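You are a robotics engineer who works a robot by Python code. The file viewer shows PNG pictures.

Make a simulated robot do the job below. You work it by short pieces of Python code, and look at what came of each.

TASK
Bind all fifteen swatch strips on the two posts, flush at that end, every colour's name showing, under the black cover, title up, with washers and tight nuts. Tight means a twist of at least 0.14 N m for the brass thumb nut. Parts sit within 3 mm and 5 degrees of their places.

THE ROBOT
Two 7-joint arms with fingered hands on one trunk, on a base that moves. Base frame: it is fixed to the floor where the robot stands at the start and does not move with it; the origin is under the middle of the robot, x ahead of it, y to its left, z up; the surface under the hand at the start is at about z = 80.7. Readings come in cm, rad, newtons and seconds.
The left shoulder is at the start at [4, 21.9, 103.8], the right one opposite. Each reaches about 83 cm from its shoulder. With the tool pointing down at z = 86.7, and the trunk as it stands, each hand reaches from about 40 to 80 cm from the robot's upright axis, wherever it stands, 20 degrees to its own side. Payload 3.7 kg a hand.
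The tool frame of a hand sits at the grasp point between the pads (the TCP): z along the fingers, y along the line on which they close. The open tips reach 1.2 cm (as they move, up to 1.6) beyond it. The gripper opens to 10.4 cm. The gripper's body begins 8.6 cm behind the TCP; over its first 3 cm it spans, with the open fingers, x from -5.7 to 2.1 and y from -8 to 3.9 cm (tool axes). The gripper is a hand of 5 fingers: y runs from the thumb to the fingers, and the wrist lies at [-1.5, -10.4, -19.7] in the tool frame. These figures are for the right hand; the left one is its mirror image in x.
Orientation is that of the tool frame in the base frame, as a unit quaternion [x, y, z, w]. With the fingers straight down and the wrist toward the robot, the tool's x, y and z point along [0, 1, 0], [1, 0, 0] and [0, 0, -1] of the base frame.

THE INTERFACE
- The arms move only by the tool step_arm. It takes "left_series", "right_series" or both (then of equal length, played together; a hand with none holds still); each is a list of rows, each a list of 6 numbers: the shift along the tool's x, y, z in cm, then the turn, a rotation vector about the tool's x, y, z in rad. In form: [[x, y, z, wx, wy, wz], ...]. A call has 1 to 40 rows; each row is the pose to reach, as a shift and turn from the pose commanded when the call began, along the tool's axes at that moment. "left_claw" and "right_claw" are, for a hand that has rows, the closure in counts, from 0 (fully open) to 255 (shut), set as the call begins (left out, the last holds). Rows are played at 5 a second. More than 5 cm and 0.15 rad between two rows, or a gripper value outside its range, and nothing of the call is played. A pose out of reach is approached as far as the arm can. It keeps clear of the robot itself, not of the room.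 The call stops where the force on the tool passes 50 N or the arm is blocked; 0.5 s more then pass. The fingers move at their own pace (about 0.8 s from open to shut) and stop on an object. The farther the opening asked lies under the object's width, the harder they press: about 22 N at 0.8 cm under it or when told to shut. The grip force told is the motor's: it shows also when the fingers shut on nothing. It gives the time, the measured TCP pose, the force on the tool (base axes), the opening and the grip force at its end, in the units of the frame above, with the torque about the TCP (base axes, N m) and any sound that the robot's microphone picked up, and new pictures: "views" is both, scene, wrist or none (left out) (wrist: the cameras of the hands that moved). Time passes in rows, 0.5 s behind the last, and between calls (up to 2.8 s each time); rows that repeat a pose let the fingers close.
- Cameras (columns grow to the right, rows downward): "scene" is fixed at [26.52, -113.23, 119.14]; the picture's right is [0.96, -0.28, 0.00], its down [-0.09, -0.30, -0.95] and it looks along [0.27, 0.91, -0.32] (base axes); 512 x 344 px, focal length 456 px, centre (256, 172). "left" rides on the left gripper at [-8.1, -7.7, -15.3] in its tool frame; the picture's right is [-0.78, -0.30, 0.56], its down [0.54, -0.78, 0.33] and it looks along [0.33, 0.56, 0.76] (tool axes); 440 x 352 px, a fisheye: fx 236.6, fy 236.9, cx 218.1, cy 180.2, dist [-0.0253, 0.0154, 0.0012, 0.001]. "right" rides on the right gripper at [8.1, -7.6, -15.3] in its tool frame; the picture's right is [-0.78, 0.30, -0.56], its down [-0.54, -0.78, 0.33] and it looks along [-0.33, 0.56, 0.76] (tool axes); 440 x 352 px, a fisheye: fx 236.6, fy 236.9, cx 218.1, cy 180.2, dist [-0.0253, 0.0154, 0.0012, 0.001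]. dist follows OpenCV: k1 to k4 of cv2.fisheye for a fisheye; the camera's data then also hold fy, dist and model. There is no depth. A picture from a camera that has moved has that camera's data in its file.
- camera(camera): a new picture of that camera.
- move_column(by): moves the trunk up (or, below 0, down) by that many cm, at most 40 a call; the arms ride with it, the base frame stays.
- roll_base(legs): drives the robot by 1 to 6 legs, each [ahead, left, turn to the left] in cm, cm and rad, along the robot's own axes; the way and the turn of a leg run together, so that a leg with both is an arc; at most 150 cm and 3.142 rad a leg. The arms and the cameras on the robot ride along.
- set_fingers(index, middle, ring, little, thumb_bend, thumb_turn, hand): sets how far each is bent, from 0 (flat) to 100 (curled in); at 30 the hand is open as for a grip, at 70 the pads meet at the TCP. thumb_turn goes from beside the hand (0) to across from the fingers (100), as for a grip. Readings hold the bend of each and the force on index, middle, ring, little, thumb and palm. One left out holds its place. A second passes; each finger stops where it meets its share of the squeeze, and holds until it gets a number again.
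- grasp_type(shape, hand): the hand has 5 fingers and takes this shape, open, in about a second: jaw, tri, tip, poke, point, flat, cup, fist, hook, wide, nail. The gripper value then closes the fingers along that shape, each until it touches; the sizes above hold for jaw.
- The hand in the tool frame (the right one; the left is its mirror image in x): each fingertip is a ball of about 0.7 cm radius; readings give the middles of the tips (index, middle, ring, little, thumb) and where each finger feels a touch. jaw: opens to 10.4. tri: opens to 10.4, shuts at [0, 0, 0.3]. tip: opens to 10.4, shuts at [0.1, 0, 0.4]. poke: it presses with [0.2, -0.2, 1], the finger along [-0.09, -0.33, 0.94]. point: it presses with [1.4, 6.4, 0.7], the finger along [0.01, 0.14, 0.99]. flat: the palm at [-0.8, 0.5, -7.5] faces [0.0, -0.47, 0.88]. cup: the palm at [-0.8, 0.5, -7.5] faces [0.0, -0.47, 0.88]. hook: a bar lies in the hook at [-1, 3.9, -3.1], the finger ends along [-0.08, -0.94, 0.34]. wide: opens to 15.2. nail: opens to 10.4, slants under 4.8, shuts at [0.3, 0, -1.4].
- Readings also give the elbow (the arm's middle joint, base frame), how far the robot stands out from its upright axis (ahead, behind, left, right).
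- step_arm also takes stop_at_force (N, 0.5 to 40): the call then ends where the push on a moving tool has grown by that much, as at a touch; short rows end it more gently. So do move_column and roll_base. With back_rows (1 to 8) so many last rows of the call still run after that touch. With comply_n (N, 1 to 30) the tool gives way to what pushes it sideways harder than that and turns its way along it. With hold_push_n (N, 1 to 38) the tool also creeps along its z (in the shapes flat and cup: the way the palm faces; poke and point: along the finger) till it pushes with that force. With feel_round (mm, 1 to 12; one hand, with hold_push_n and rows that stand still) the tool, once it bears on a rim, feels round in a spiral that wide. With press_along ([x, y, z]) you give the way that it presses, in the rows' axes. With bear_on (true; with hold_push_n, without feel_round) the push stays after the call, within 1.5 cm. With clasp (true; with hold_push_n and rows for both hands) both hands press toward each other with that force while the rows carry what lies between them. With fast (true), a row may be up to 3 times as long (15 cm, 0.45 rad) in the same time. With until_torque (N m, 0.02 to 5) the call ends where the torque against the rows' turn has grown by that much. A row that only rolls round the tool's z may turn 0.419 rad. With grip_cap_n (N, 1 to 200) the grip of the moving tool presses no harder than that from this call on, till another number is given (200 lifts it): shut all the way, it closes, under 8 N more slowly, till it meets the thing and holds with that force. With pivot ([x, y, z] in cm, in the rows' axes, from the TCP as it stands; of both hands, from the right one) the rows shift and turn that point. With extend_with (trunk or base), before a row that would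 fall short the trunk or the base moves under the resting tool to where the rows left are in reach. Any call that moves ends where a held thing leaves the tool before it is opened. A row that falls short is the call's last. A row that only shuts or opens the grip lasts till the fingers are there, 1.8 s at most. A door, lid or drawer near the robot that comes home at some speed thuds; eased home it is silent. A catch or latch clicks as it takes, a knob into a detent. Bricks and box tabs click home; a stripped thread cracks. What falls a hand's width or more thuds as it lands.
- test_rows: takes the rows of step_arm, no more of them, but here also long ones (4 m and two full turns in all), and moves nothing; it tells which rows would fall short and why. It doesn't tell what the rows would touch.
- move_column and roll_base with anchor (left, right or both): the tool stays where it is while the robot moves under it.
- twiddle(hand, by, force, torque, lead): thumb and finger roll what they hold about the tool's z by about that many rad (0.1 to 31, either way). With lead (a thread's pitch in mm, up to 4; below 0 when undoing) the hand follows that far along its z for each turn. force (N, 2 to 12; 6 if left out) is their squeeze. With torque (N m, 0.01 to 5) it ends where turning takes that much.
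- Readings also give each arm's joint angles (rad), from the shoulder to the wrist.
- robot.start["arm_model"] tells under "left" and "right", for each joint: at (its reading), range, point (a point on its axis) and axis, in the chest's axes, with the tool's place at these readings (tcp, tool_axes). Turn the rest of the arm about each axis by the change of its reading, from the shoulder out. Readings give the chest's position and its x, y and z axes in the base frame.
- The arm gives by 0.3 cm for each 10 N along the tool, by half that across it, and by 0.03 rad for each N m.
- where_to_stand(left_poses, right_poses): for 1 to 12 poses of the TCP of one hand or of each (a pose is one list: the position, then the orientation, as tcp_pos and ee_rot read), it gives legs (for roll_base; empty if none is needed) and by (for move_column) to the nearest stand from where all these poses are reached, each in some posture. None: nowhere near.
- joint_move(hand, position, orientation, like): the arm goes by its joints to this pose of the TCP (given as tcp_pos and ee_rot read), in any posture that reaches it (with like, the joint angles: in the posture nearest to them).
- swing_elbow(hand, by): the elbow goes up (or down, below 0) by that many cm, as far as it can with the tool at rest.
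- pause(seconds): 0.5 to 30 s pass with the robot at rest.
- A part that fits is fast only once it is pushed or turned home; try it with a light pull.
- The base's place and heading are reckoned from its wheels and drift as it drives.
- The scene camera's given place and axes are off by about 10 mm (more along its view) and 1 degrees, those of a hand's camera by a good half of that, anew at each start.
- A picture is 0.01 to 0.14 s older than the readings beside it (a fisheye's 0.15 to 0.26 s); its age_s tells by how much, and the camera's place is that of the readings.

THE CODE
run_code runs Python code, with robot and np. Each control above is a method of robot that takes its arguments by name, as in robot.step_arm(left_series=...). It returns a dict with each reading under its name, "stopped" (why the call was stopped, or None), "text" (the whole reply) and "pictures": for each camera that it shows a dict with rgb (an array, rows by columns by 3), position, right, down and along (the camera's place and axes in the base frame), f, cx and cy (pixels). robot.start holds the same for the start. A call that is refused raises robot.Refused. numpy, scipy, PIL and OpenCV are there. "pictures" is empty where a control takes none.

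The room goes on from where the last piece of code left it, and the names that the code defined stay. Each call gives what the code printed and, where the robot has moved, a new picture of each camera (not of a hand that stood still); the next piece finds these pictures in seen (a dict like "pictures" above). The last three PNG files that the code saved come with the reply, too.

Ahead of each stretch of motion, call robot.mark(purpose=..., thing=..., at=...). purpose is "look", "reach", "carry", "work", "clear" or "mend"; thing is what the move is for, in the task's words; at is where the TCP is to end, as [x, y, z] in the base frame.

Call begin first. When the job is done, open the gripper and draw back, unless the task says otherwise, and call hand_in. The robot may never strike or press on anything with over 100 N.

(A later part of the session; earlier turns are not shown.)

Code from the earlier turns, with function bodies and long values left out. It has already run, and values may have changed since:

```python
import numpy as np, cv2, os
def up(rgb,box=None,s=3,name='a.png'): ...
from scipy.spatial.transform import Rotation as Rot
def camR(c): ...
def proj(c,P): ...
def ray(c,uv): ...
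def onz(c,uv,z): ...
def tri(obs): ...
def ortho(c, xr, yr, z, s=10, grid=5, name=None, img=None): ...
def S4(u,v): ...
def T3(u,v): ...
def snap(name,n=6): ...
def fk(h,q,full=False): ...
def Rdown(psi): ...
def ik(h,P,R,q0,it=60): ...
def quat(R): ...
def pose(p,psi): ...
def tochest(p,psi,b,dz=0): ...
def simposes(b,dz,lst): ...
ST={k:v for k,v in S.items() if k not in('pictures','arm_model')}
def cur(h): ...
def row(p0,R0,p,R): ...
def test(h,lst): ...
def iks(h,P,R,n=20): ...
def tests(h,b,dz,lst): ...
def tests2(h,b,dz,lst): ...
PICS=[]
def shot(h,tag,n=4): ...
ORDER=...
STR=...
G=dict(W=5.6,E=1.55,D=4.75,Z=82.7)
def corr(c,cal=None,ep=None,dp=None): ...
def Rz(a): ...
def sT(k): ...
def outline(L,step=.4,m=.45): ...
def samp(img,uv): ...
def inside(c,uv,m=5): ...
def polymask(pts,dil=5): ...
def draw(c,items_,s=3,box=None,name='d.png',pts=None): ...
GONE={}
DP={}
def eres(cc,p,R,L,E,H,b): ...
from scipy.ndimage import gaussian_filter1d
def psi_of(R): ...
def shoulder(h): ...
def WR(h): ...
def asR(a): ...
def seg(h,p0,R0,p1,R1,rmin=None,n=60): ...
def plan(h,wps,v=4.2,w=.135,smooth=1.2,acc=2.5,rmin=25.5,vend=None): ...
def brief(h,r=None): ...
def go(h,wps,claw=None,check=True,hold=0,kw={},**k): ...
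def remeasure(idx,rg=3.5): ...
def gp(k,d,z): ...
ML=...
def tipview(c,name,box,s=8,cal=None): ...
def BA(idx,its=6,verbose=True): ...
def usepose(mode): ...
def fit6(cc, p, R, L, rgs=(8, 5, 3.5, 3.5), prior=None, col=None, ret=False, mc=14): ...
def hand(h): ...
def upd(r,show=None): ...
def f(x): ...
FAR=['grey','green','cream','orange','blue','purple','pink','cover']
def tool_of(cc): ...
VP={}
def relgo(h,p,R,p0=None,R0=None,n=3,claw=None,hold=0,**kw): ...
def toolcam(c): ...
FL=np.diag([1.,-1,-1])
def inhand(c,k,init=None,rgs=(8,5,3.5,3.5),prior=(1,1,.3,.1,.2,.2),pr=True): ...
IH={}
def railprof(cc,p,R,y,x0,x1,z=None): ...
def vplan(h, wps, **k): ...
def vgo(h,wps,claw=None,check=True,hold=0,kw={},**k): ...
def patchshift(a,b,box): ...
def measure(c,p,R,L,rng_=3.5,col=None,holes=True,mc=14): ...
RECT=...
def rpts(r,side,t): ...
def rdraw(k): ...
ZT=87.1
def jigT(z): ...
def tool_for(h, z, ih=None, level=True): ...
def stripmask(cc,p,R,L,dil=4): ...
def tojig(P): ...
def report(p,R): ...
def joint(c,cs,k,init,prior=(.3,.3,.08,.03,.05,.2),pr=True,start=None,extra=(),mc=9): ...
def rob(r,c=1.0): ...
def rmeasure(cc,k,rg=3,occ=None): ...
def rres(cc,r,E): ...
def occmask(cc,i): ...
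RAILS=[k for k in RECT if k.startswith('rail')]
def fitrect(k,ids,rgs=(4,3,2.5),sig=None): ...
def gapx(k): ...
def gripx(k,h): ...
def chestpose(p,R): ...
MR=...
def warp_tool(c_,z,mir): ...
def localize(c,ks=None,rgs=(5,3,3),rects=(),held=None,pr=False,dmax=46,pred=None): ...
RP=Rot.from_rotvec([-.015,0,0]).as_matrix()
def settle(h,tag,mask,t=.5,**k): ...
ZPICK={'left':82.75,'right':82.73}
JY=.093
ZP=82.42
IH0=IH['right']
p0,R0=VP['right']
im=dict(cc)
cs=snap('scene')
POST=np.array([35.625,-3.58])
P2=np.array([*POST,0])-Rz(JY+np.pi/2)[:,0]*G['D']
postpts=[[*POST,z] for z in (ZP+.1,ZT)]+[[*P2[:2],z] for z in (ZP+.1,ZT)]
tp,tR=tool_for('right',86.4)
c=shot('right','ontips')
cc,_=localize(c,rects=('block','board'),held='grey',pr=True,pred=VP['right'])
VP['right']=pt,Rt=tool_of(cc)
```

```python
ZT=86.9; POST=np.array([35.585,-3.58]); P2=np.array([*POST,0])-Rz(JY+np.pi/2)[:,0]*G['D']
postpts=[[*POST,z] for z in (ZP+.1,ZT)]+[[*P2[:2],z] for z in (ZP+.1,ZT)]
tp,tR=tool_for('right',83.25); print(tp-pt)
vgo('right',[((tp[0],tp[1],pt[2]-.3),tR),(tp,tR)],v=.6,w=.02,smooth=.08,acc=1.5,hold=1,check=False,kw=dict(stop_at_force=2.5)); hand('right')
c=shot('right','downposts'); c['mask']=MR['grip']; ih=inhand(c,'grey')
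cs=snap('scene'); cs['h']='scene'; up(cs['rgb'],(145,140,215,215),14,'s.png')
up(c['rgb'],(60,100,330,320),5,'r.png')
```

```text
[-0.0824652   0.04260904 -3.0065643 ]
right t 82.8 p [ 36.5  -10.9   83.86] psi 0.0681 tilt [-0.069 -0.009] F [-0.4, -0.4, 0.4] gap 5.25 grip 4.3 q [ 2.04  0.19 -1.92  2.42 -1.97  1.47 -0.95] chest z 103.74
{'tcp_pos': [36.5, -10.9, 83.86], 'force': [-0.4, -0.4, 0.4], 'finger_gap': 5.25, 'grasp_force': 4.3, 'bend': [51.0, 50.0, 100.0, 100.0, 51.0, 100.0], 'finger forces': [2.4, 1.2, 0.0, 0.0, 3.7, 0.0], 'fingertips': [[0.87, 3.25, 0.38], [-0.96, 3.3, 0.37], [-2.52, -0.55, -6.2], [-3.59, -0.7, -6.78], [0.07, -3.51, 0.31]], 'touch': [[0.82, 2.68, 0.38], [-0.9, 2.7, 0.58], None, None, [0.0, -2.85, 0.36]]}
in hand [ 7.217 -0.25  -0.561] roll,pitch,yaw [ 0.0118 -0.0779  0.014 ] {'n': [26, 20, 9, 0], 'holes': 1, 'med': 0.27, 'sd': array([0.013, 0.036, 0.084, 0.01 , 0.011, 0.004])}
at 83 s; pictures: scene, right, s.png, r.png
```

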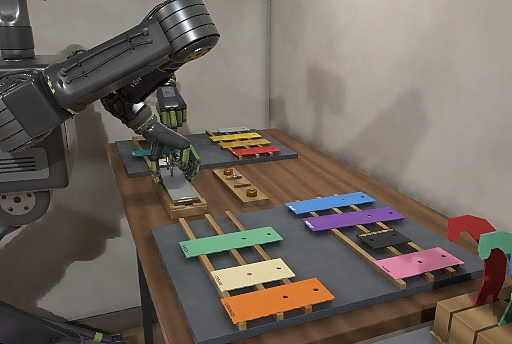

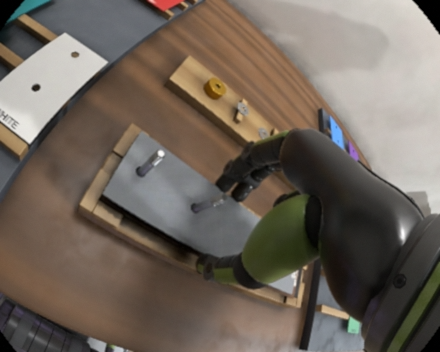

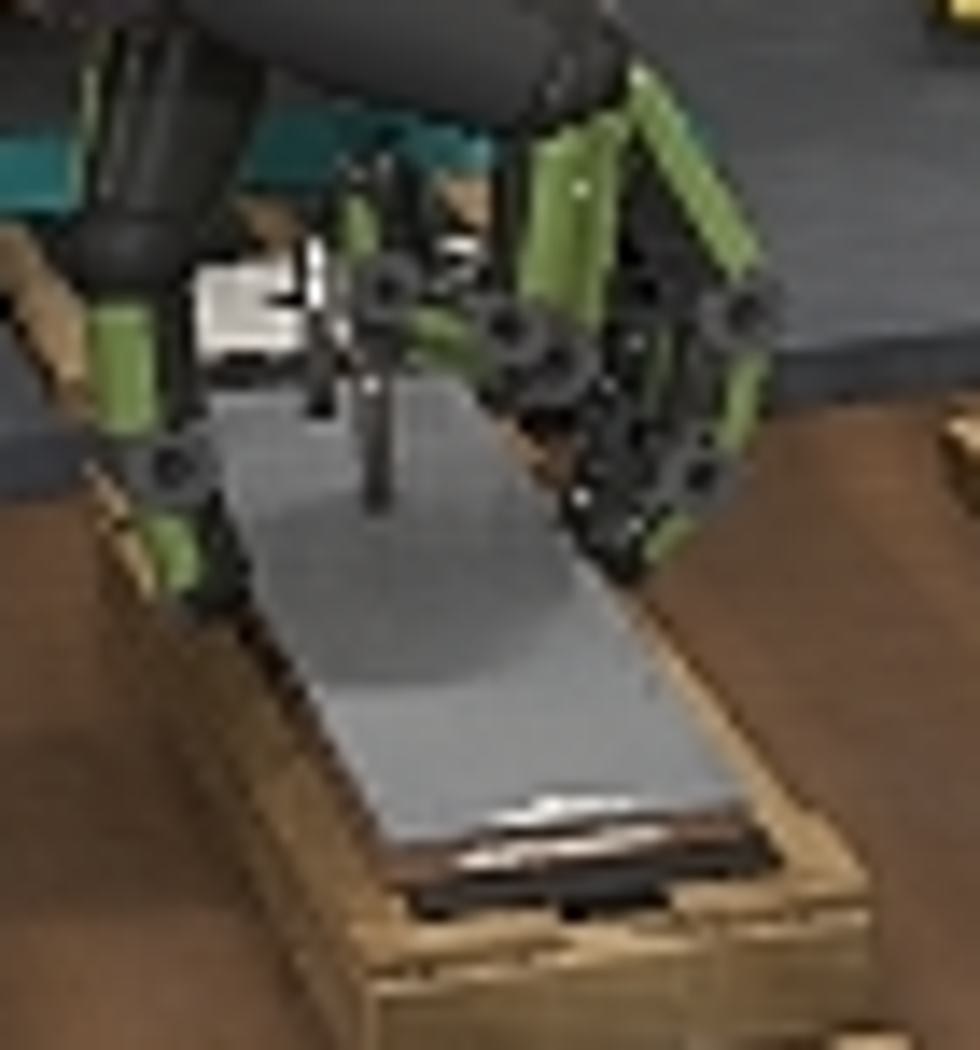

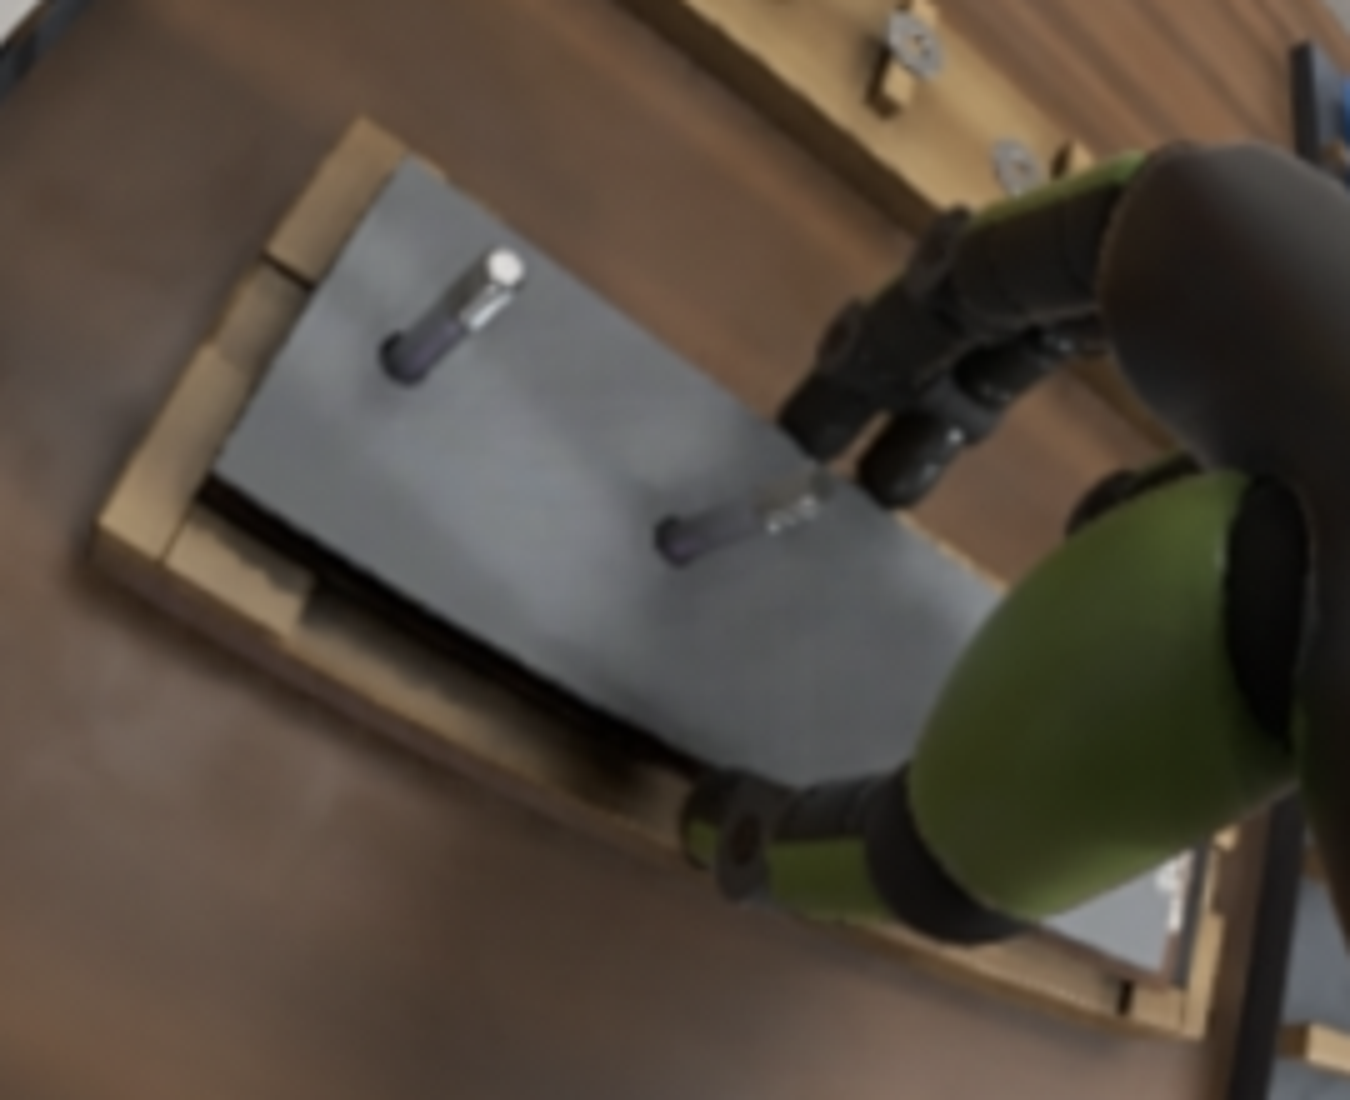

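```python
def release(h,k):
    robot.mark(purpose='clear',thing=k+' swatch strip',at=[float(x) for x in VP[h][0]])
    upd(robot.step_arm(**{h+'_series':[[0]*6]*2,h+'_claw':85}))
    c=shot(h,'released '+k); c['mask']=(MR if h=='right' else ML)['pre']|(MR if h=='right' else ML)['grip']; return c
def pickpose(k,h,z,lean=0.):
    p,R=sT(k); q=p+R@[gripx(k,h),0,0]; return np.array([q[0],q[1],z]),Rdown(STR[k][2]-np.pi/2)@RP@Rot.from_rotvec([0,lean,0]).as_matrix()
def tohover(h,k,lean=0.,zt=90.):
    p0,R0=VP[h]; tg,R=pickpose(k,h,86.,lean)
    robot.mark(purpose='reach',thing=k+' swatch strip',at=[float(tg[0]),float(tg[1]),82.8])
    vgo(h,[((p0[0],p0[1],max(91.,p0[2])),R0),((tg[0],tg[1],zt),R),(tg,R)],claw=85,smooth=.9,hold=2)
c=release('right','grey')
cs=snap('scene'); cs['h']='scene'; draw(corr(cs),[(*jigT(ZP+.2),STR['grey'][3])],s=14,box=(145,140,215,215),name='s.png')
up(c['rgb'],(60,100,330,320),5,'r.png')
```

```text
at 84 s; pictures: scene, right, s.png, r.png
```

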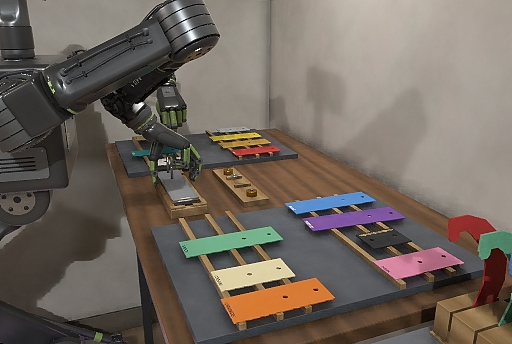

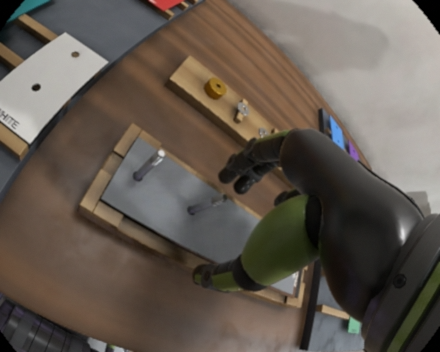

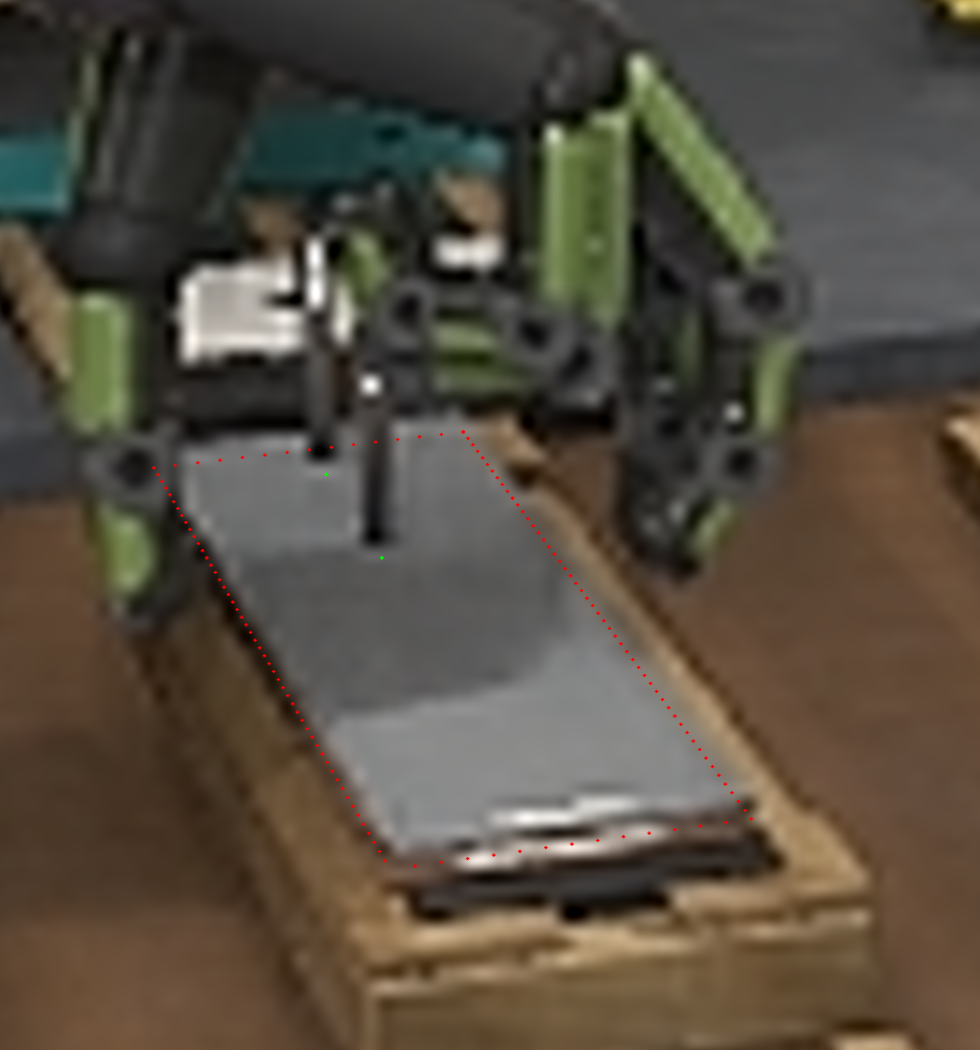

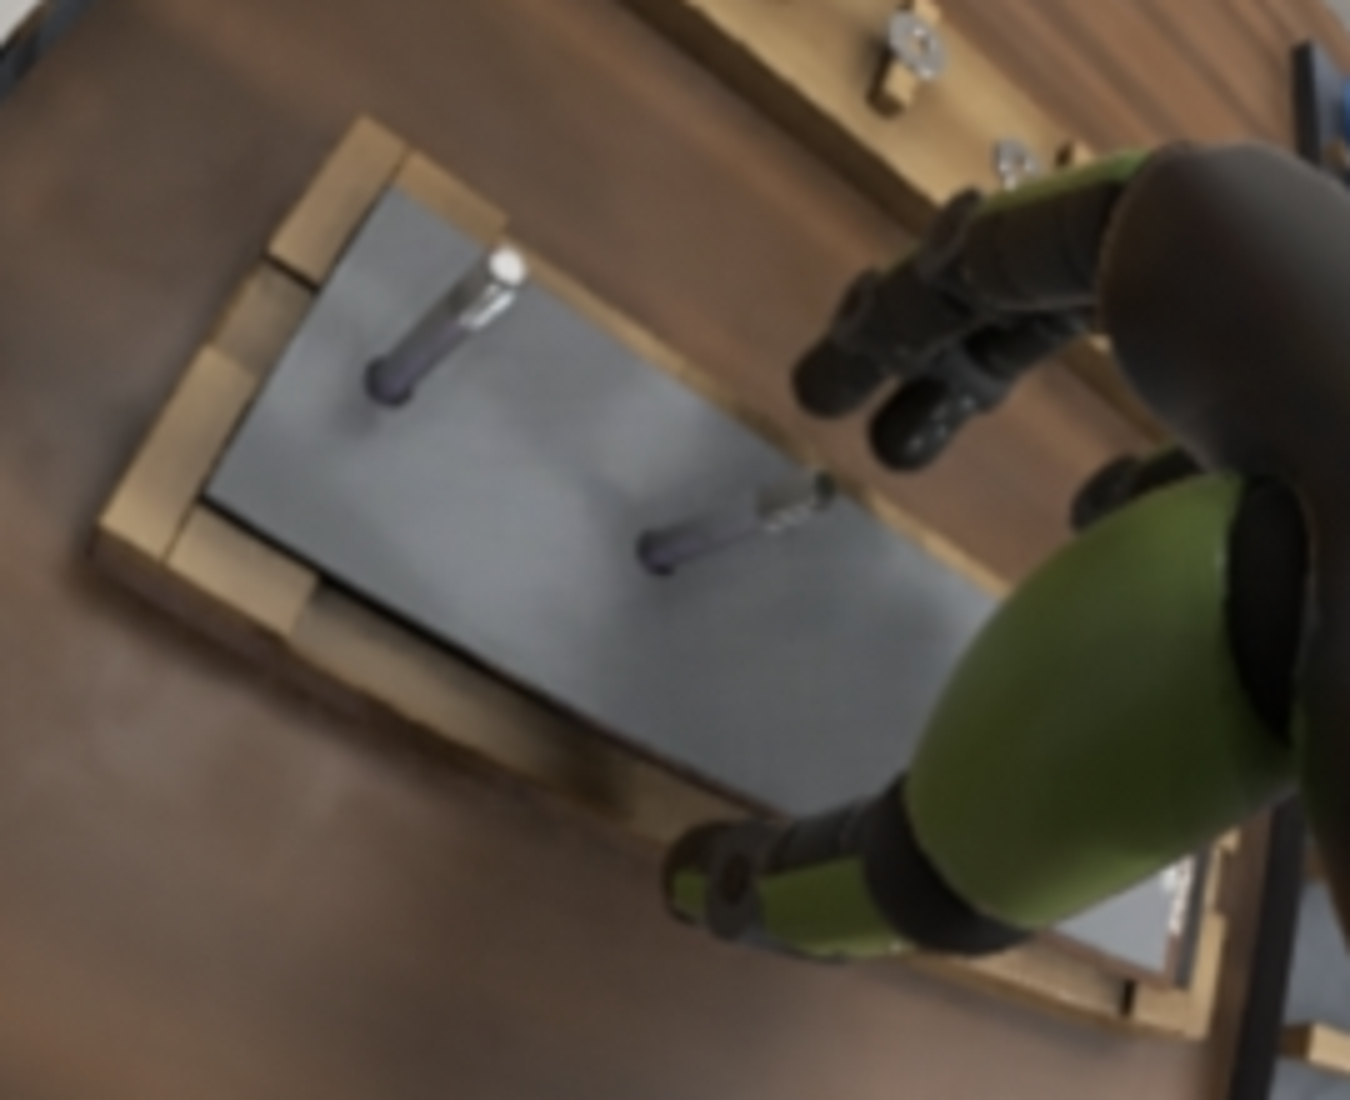

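```python
cc,_=localize(c,rects=('block','board'),pr=True,pred=VP['right']); VP['right']=tool_of(cc); print(VP['right'][0])
def U(box,s,u,v): return (box[0]+(u+.5)/s-.5,box[1]+(v+.5)/s-.5)
iw=[p_['i'] for p_ in PICS if p_['tag']=='way' and p_['h']=='right'][0]; io=[p_['i'] for p_ in PICS if p_['tag']=='ontips' and p_['h']=='right'][0]
cw=corr(PICS[iw],dp=DP[iw]); co=corr(PICS[io],dp=DP[io])
print(tri([(cw,U((0,195),14,99,219)),(co,U((95,130),10,455,413)),(cc,U((60,100),5,507,266))]))
print(tri([(cw,U((0,195),14,933,432)),(co,U((95,130),10,1027,772)),(cc,U((60,100),5,822,488))]))
p,R,info=fit6(cc,*jigT(82.8),STR['grey'][3],rgs=(5,3.5,3.5),prior=[1,1,1,.003,.003,.2]); report(p,R); print(info)
tohover('right','purple')
c=shot('right','hover purple'); c['mask']=MR['pre']; cc,_=localize(c,rects=[k for k in RAILS if 'Rf' in k],pr=True,pred=VP['right']); print(tool_of(cc)[0],VP['right'][0])
draw(cc,[(*sT(k),STR[k][3]) for k in FAR],name='r.png',pts=np.concatenate([rdraw(k) for k in RECT if 'railRf' in k]))
```

```text
loc [-0.141  0.092 -0.211 -0.     0.003 -0.   ] {'white': (52, 0.16)} {'block': [(0, 14, 0.6), (2, 14, 0.2), (3, 7, 0.2)], 'board': [(0, 37, -0.1), (1, 26, 0.0), (2, 16, -0.3)]} [0.02  0.009 0.016 0.001 0.001 0.001]
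[ 36.40269314 -10.75176889  83.54571069]
(array([35.58105157, -3.57642784, 87.02833269]), [array([0.2, 0.4]), array([ 0. , -0.7]), array([-0. ,  0.3])])
(array([36.05013103, -8.3563638 , 86.961236  ]), [array([0.4, 0.8]), array([-0.4, -0.7]), array([ 0.2, -0.2])])
outer hole (along,across,z) [-0.055 -0.026 82.903] inner [-0.055 -0.03  82.907] roll,pitch,yaw [0.0003 0.0008 0.0008]
{'n': [15, 20, 5, 1], 'holes': 1, 'med': 0.15, 'sd': array([0.026, 0.014, 0.044, 0.003, 0.003, 0.002])}
right t 88.6 p [ 68.93 -40.92  86.28] psi -1.5448 tilt [-0.012 -0.002] F [-0.7, 0.1, 0.7] gap 7.23 grip 0.1 q [ 1.8   0.32 -2.11  0.79 -1.7   1.64 -1.2 ] chest z 103.73
loc [-0.028 -0.048 -0.154  0.001  0.002 -0.002] {'purple': (70, 0.28), 'blue': (70, 0.24), 'green': (19, 0.3), 'pink': (64, 0.49)} {'railRf1': [(1, 4, 2.8)], 'railRf2': [(1, 8, 3.4)], 'railRf3': [(1, 25, 4.1)]} [0.008 0.006 0.013 0.001 0.001 0.001]
[ 68.74550685 -41.02326618  86.00729504] [ 68.76023311 -40.72040921  86.        ]
at 89 s; pictures: scene, right, r.png
```

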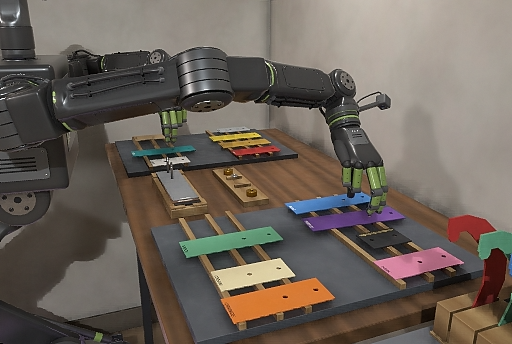

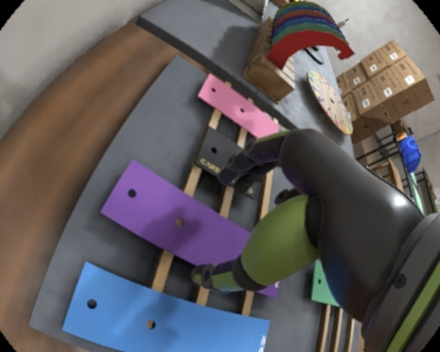

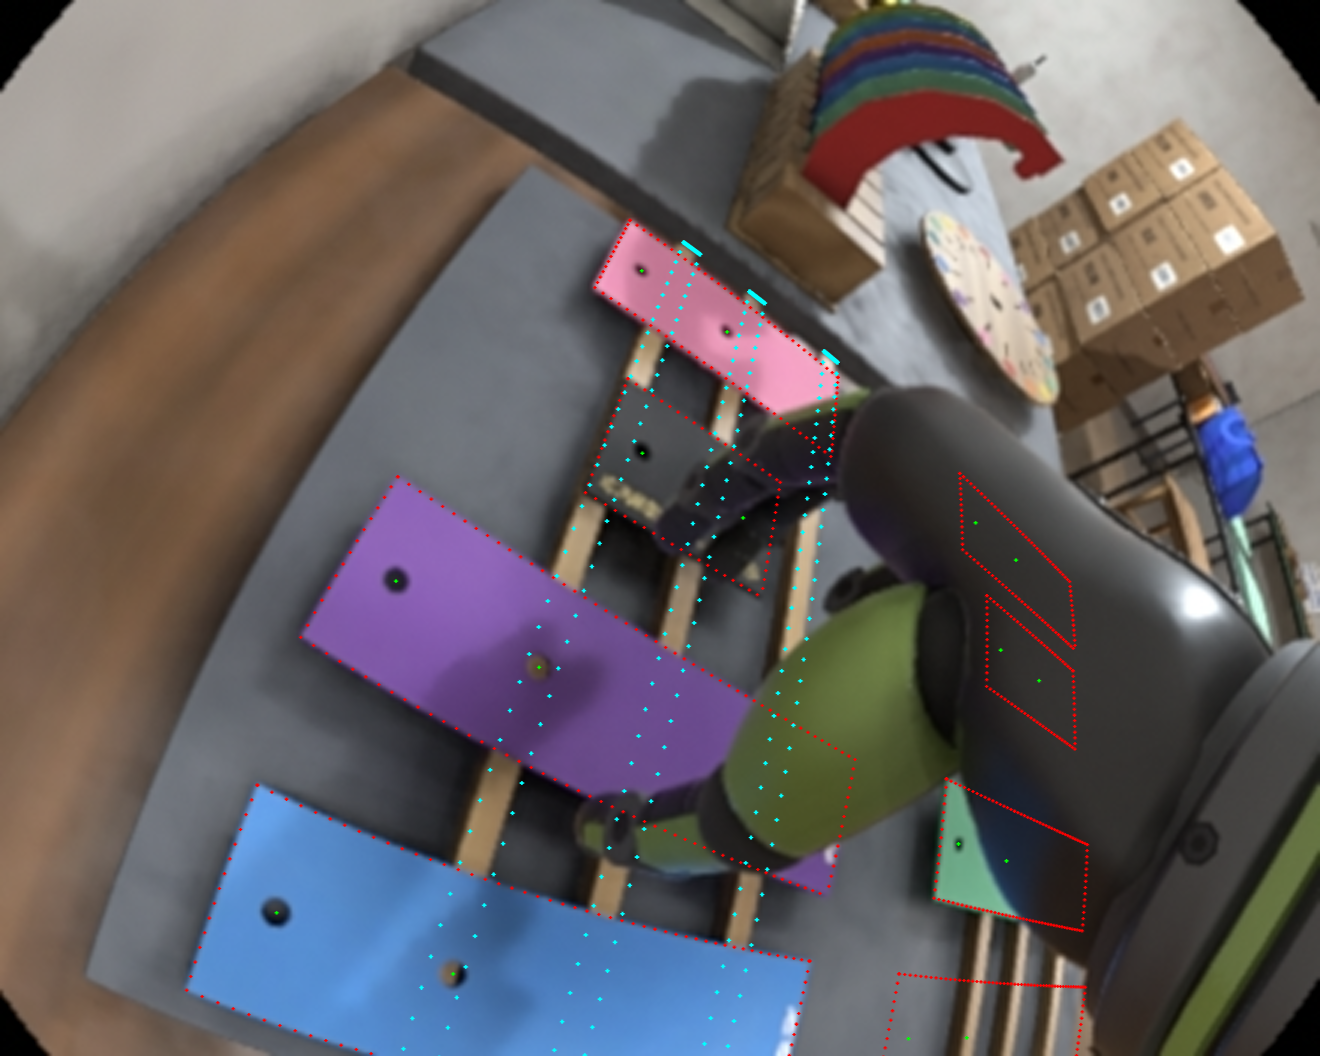

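```python
POST=np.array([35.58,-3.576]); JY=.096; ZT=87.0; P2=np.array([*POST,0])-Rz(JY+np.pi/2)[:,0]*G['D']
postpts=[[*POST,z] for z in (ZP+.1,ZT)]+[[*P2[:2],z] for z in (ZP+.1,ZT)]
cc,_=localize(c,pr=True,pred=VP['right']); VP['right']=tool_of(cc)
print(gapx('purple'))
for k in RAILS:
    if 'Rf' in k: fitrect(k,[c['i']],sig=[1,1,.005,.001,.3,.001])
print(gapx('purple'))
p,R=sT('purple')
def railprof(cc,p,R,y,x0,x1,name=None):
    xs=np.arange(x0,x1,.02); P=p+np.c_[xs,np.full_like(xs,y),np.full_like(xs,-.12)]@R.T
    v=np.mean([samp(cc['rgb'],proj(cc,P+R[:,1]*d)) for d in(-.2,0,.2)],0); f=v[:,0]
    g=gaussian_filter1d(f,2,order=1); from scipy.signal import find_peaks
    return np.round(xs[find_peaks(g,height=.6)[0]],2),np.round(xs[find_peaks(-g,height=.6)[0]],2)
print(railprof(cc,p,R,-3.7,-15,-3),railprof(cc,p,R,4.5,-15,-3))
ortho(cc,(58,78),(-54,-30),G['Z']-.12,s=45,grid=2,name='o.png',img=(255*(c['rgb']/255.)**.7).astype(np.uint8));
```

```text
loc [-0.022 -0.048 -0.162  0.001  0.002 -0.001] {'purple': (70, 0.22), 'blue': (70, 0.19), 'green': (18, 0.28), 'pink': (64, 0.58)} {} [0.008 0.006 0.013 0.001 0.001 0.001]
[-14.055690245265497, -8.853097469220389, -4.662556066921288]
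railRf1 [ 61.894 -45.679   0.097   0.5    17.681  82.511] {42: (8, 0.09)}
railRf2 [ 67.073 -45.414   0.095   0.5    17.7    82.514] {42: (11, 0.08)}
railRf3 [ 71.207 -44.765   0.095   0.5    17.678  82.514] {42: (21, 0.14)}
[-13.822887730053559, -8.626708610053011, -4.438935147161131]
(array([-12.54,  -9.12,  -7.08,  -4.96,  -4.36,  -3.22]), array([-12.8 ,  -8.2 ,  -3.98])) (array([-14.92, -13.24,  -9.78,  -9.08,  -5.56,  -3.88]), array([-14.  ,  -9.36,  -8.78,  -8.34,  -4.58]))
at 89 s; pictures: o.png
```

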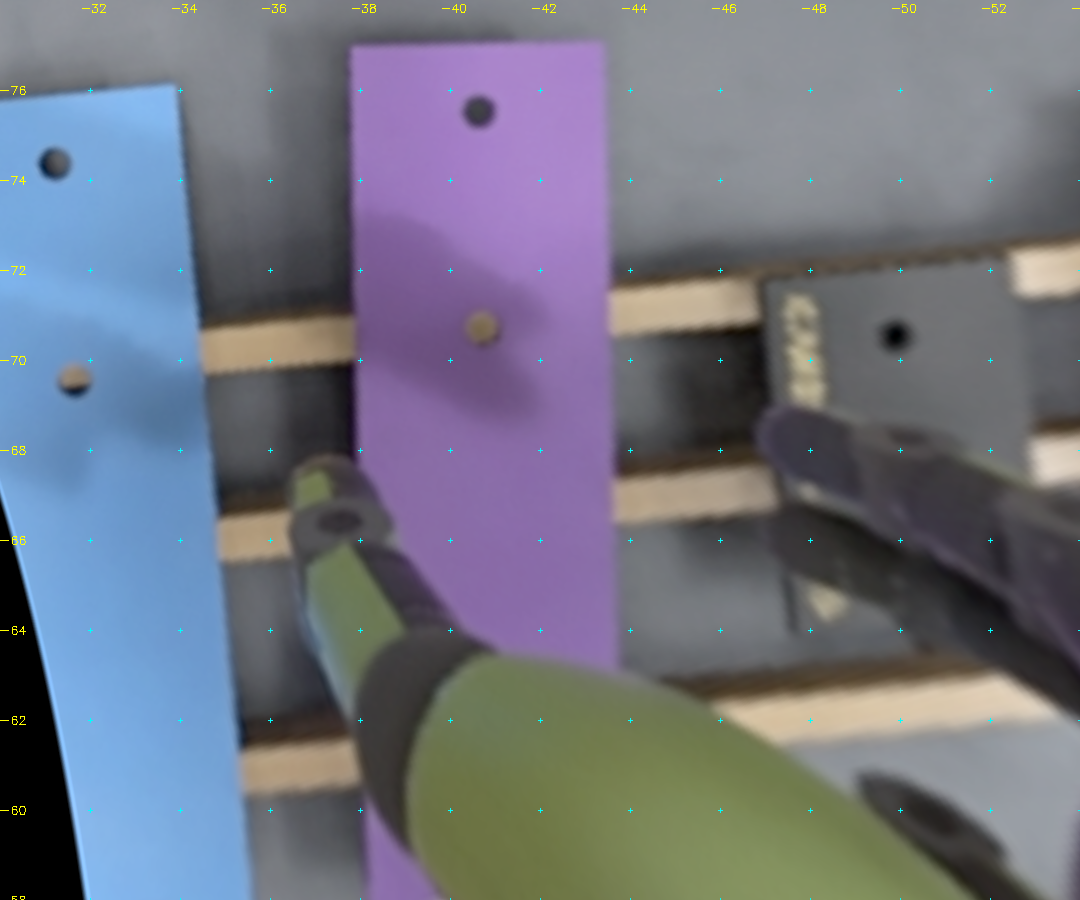

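```python
MK={'left':ML,'right':MR}; GR={}
def descend(h,k,lean=.05,dx=0.,rects=()):
    tg,R=pickpose(k,h,ZPICK[h],lean); tg=tg+sT(k)[1][:,0]*dx; p0=VP[h][0]
    vgo(h,[((tg[0],tg[1],min(p0[2]-.5,84.6)),R),(tg,R)],v=1.2,w=.04,smooth=.25,acc=1.5,hold=2,kw=dict(stop_at_force=3))
    c=shot(h,'down '+k); c['mask']=MK[h]['pre']|MK[h]['grip']; cc,_=localize(c,pred=VP[h],rects=rects,pr=True); VP[h]=tool_of(cc)
    print('at',np.round(VP[h][0],3),'err',np.round(VP[h][0]-tg,3),'tilt err',np.round(Rot.from_matrix(R.T@VP[h][1]).as_rotvec(),3),'fingers',ST[h+'_finger forces']); GR[h]=(tg,R); return c
def close(h,k,cap=5.5,claw=133):
    tg,R=GR[h]; e=tg-VP[h][0]; rw=[0.]*6
    if abs(e[2])>.04: rw=row(*VP[h],VP[h][0]+[0,0,e[2]],VP[h][1]); VP[h]=(VP[h][0]+[0,0,e[2]],VP[h][1])
    upd(robot.step_arm(**{h+'_series':[rw]*6,h+'_claw':claw,'grip_cap_n':cap})); hand(h)
    GONE[k]=len(PICS); c=shot(h,'grip '+k); c['mask']=MK[h]['grip']
    pt,Rt=VP[h]; p,R=sT(k); ih=(Rt.T@(p-pt),Rt.T@R); print('expected',np.round(ih[0],3),np.round(Rot.from_matrix(FL@ih[1]).as_rotvec(),4))
    IH[h]=inhand(c,k,init=ih,prior=(1,1,.05,.015,.015,.2)); GR[h+'0']=IH[h]
    draw(toolcam(c),[(*IH[h],STR[k][3])],name='g.png',s=2)
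    return c
c=descend('right','purple',dx=-.05)
if abs(VP['right'][0][2]-ZPICK['right'])<.15 and max(ST['right_finger forces'])<.6: c=close('right','purple')
```

```text
right t 90.7 p [ 69.1  -40.6   82.89] psi -1.5512 tilt [-0.013 -0.058] F [-0.1, 0.3, -0.4] gap 7.23 grip 0.0 q [ 1.76  0.34 -2.12  0.86 -1.73  1.57 -1.08] chest z 103.73
loc [ 0.114 -0.002 -0.128 -0.001  0.002 -0.001] {'purple': (58, 0.27), 'blue': (64, 0.21), 'pink': (73, 0.37)} {} [0.006 0.005 0.013 0.001 0.001 0.001]
at [ 69.06  -40.623  82.662] err [ 0.125  0.094 -0.068] tilt err [0.    0.003 0.003] fingers [0.1, 0.1, 0.0, 0.0, 0.0, 0.1]
{'tcp_pos': [69.1, -40.6, 82.91], 'force': [0.4, 0.6, 0.2], 'finger_gap': 5.19, 'grasp_force': 5.7, 'bend': [51.0, 50.0, 100.0, 100.0, 49.0, 100.0], 'finger forces': [3.8, 1.6, 0.0, 0.0, 5.0, 0.0], 'fingertips': [[0.82, 3.24, 0.49], [-0.9, 3.31, 0.41], [-2.45, -0.55, -6.38], [-3.68, -0.66, -7.05], [-0.03, -3.47, 0.22]], 'touch': [[0.9, 2.79, 0.4], [-0.79, 2.7, 0.39], None, None, [-0.05, -2.99, 0.28]]}
expected [6.441 0.07  0.45 ] [0.0147 0.0534 0.0026]
in hand [ 6.363 -0.396  0.427] roll,pitch,yaw [0.0175 0.0556 0.0403] {'n': [25, 20, 12, 2], 'holes': 2, 'med': 0.2, 'sd': array([0.01 , 0.021, 0.048, 0.007, 0.004, 0.002])}
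at 93 s; pictures: scene, right, g.png
```

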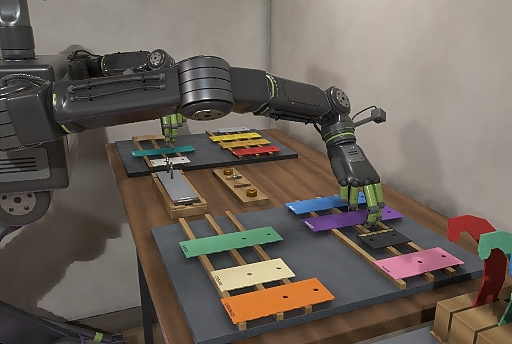

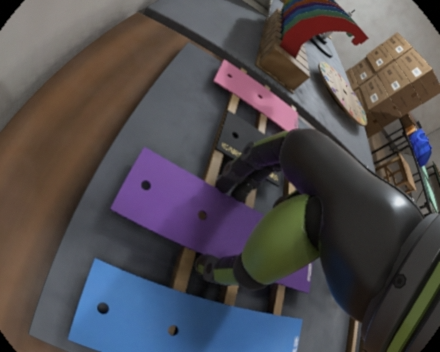

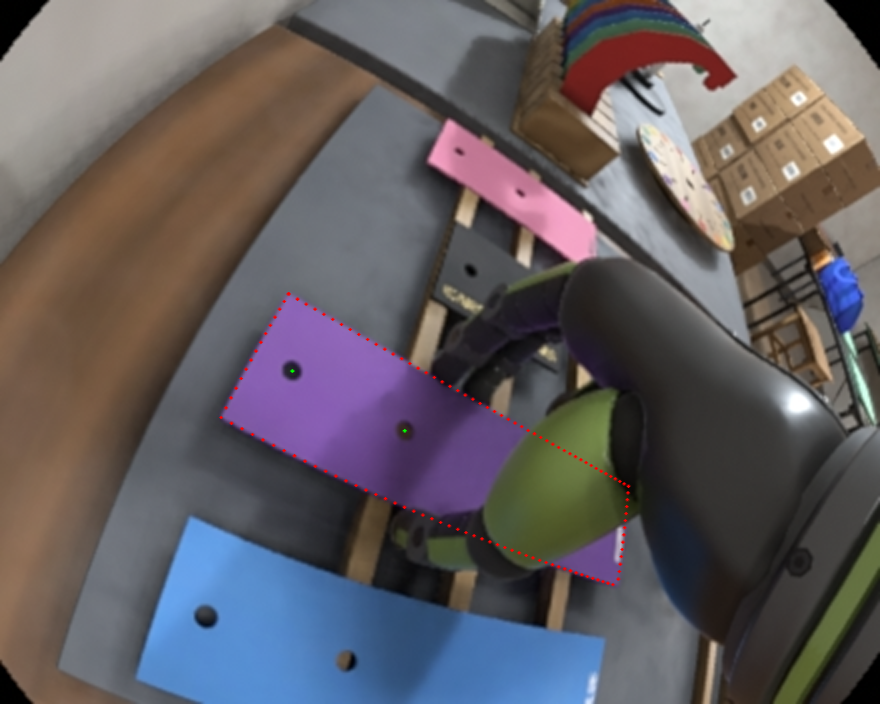

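```python
JR_={'right':('block','board'),'left':('block','board')}
def look_over(h,k,tag='overposts',img=True):
    c=shot(h,tag+' '+k); c['mask']=MK[h]['grip']; IH[h]=inhand(c,k,prior=(1,1,.3,.05,.1,.2))
    cc,_=localize(c,rects=JR_[h],held=k,pr=True,pred=VP[h]); VP[h]=pt,Rt=tool_of(cc)
    report(pt+Rt@IH[h][0],Rt@IH[h][1])
    if img:
        draw(cc,[(pt+Rt@IH[h][0],Rt@IH[h][1],STR[k][3])],s=5,box=(60,100,330,320) if h=='right' else (120,100,400,320),name='r.png',pts=postpts+list(rdraw('block')))
        cs=snap('scene'); cs['h']='scene'; draw(corr(cs),[(pt+Rt@IH[h][0],Rt@IH[h][1],STR[k][3])],s=10,box=(145,135,215,210),name='s.png',pts=postpts)
    return c
def carry(h,k,sag=-.025,z=88.0,via=None):
    ih=(IH[h][0]+[0,0,sag*IH[h][0][0]],IH[h][1]@Rot.from_rotvec([0,sag,0]).as_matrix())
    pt,Rt=tool_for(h,z,ih); p0,R0=VP[h]
    robot.mark(purpose='carry',thing=k+' swatch strip',at=[float(pt[0]),float(pt[1]),83.8])
    vgo(h,[((p0[0],p0[1],89.5),R0)]+(via or [])+[(pt+[0,0,1.8],Rt),(pt,Rt)],v=3.2,w=.11,acc=3.5,hold=3); hand(h); IH[h]=ih
    return look_over(h,k)
c=carry('right','purple')
```

```text
right t 97.6 p [36.16 -9.97 88.18] psi 0.0592 tilt [ 0.032 -0.013] F [0.0, -0.1, 0.0] gap 5.14 grip 5.1 q [ 2.14  0.27 -1.82  2.44 -1.87  1.41 -0.98] chest z 103.69
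{'tcp_pos': [36.16, -9.97, 88.18], 'force': [0.0, -0.1, 0.0], 'finger_gap': 5.14, 'grasp_force': 5.1, 'bend': [51.0, 50.0, 100.0, 100.0, 50.0, 100.0], 'finger forces': [3.1, 1.2, 0.0, 0.0, 4.5, 0.0], 'fingertips': [[0.87, 3.1, 0.39], [-0.9, 3.31, 0.41], [-2.54, -0.57, -6.33], [-3.67, -0.55, -6.95], [-0.03, -3.47, 0.22]], 'touch': [[0.84, 2.59, 0.41], [-0.97, 2.72, 0.36], None, None, [0.09, -2.88, 0.34]]}
in hand [ 6.452 -0.358 -0.012] roll,pitch,yaw [ 0.0309 -0.0066  0.0321] {'n': [24, 20, 12, 2], 'holes': 2, 'med': 0.25, 'sd': array([0.01 , 0.035, 0.078, 0.009, 0.006, 0.003])}
loc [-0.173  0.073 -0.101  0.    -0.002 -0.001] {'red': (80, 0.21), 'white': (62, 0.14)} {'block': [(2, 14, 0.2), (3, 4, 0.6)], 'board': [(0, 32, 0.1), (1, 25, 0.2), (2, 16, -0.1)]} [0.019 0.013 0.023 0.001 0.001 0.001]
outer hole (along,across,z) [ 0.135  0.165 88.204] inner [ 0.138  0.199 88.033] roll,pitch,yaw [ 0.0138 -0.0358 -0.0069]
at 98 s; pictures: scene, right, r.png, s.png
```

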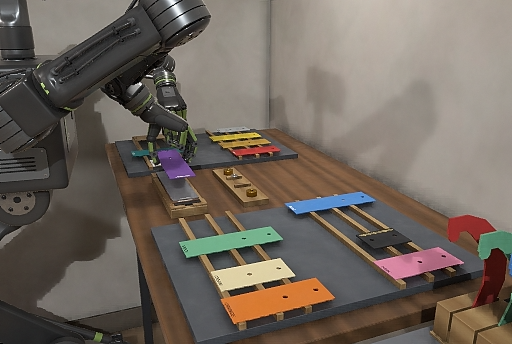

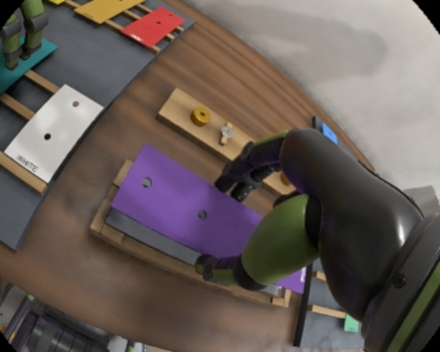

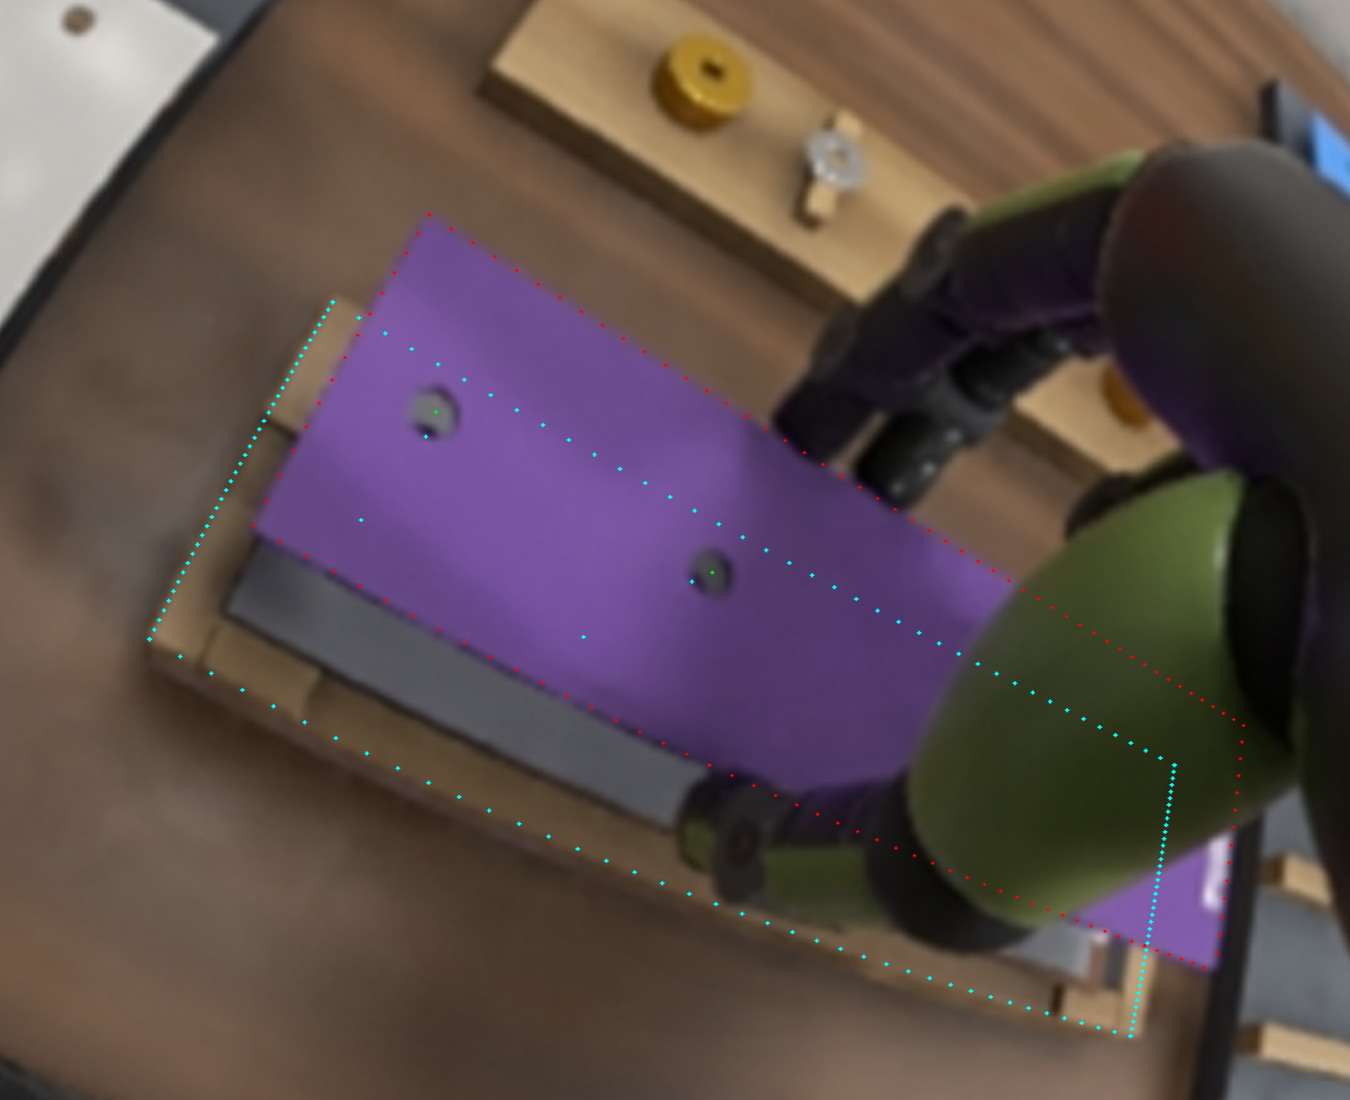

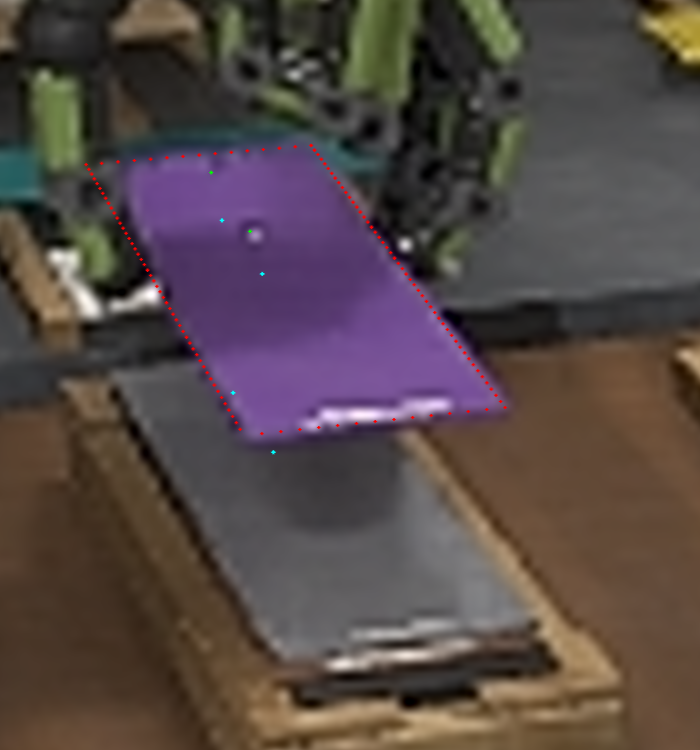

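```python
def ontips(h,k,z=86.45):
    pt=VP[h][0]; tp,tR=tool_for(h,z); zm=tool_for(h,87.6)[0][2]
    vgo(h,[((tp[0],tp[1],min(zm,pt[2])),tR),(tp,tR)],v=.45,w=.02,smooth=.08,acc=1.5,hold=2,check=False); hand(h)
    return look_over(h,k,'ontips')
TH=.18
def ztop(k): return 82.54+TH*ORDER.index(k)   # top of the stack before strip k
def slide(h,k,gap=.55):
    pt,Rt=VP[h]; P,Rj=jigT(0); dz=(pt+Rt@IH[h][0]-Rt@IH[h][1][:,0]*IH[h][0][0])[2]-(ztop(k)+gap+.1)
    tp,tR=tool_for(h,86); tp[2]=pt[2]-dz
    vgo(h,[((tp[0],tp[1],pt[2]-.3),tR),(tp,tR)],v=.7,w=.02,smooth=.08,acc=1.5,check=False,kw=dict(stop_at_force=2.5)); hand(h)
def checkstack(h,k,c):
    cc,_=localize(c,rects=JR_[h],pred=VP[h]); VP[h]=tool_of(cc)
    p,R,info=fit6(cc,*jigT(ztop(k)+TH),STR[k][3],rgs=(5,3.5,3.5),prior=[1,1,1,.01,.02,.2]); report(p,R); print('expected z',round(ztop(k)+TH,2),info)
    cs=snap('scene'); cs['h']='scene'; draw(corr(cs),[(*jigT(ztop(k)+TH),STR[k][3])],s=10,box=(145,140,215,215),name='s.png')
    up(c['rgb'],(60,100,330,320) if h=='right' else (120,100,400,320),4,'r.png')
c=ontips('right','purple')
```

```text
right t 99.3 p [36.46 -9.98 86.99] psi 0.0666 tilt [-0.005 -0.031] F [-0.8, 0.3, 0.0] gap 5.14 grip 4.6 q [ 2.12  0.23 -1.86  2.44 -1.92  1.43 -0.95] chest z 103.69
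{'tcp_pos': [36.46, -9.98, 86.99], 'force': [-0.8, 0.3, 0.0], 'finger_gap': 5.14, 'grasp_force': 4.6, 'bend': [51.0, 50.0, 100.0, 100.0, 50.0, 100.0], 'finger forces': [3.1, 1.3, 0.0, 0.0, 4.3, 0.1], 'fingertips': [[0.9, 3.21, 0.4], [-0.9, 3.31, 0.41], [-2.54, -0.57, -6.33], [-3.67, -0.55, -6.95], [-0.03, -3.47, 0.22]], 'touch': [[0.89, 2.59, 0.41], [-0.89, 2.72, 0.46], None, None, [0.06, -2.89, 0.33]]}
in hand [ 6.445 -0.353 -0.004] roll,pitch,yaw [ 0.0235 -0.0102  0.0333] {'n': [24, 20, 12, 2], 'holes': 2, 'med': 0.21, 'sd': array([0.011, 0.034, 0.073, 0.009, 0.005, 0.003])}
loc [-0.126  0.032 -0.058  0.002 -0.001 -0.003] {'teal': (26, 0.67), 'red': (66, 0.24), 'white': (58, 0.2)} {'block': [(2, 14, 0.3), (3, 4, 0.4)], 'board': [(0, 32, 0.0), (1, 25, 0.1), (2, 16, -0.2)]} [0.02  0.011 0.021 0.001 0.001 0.001]
outer hole (along,across,z) [ 0.035  0.022 86.6  ] inner [ 0.035  0.018 86.58 ] roll,pitch,yaw [-0.007  -0.0041  0.0008]
at 99 s; pictures: scene, right, r.png, s.png
```

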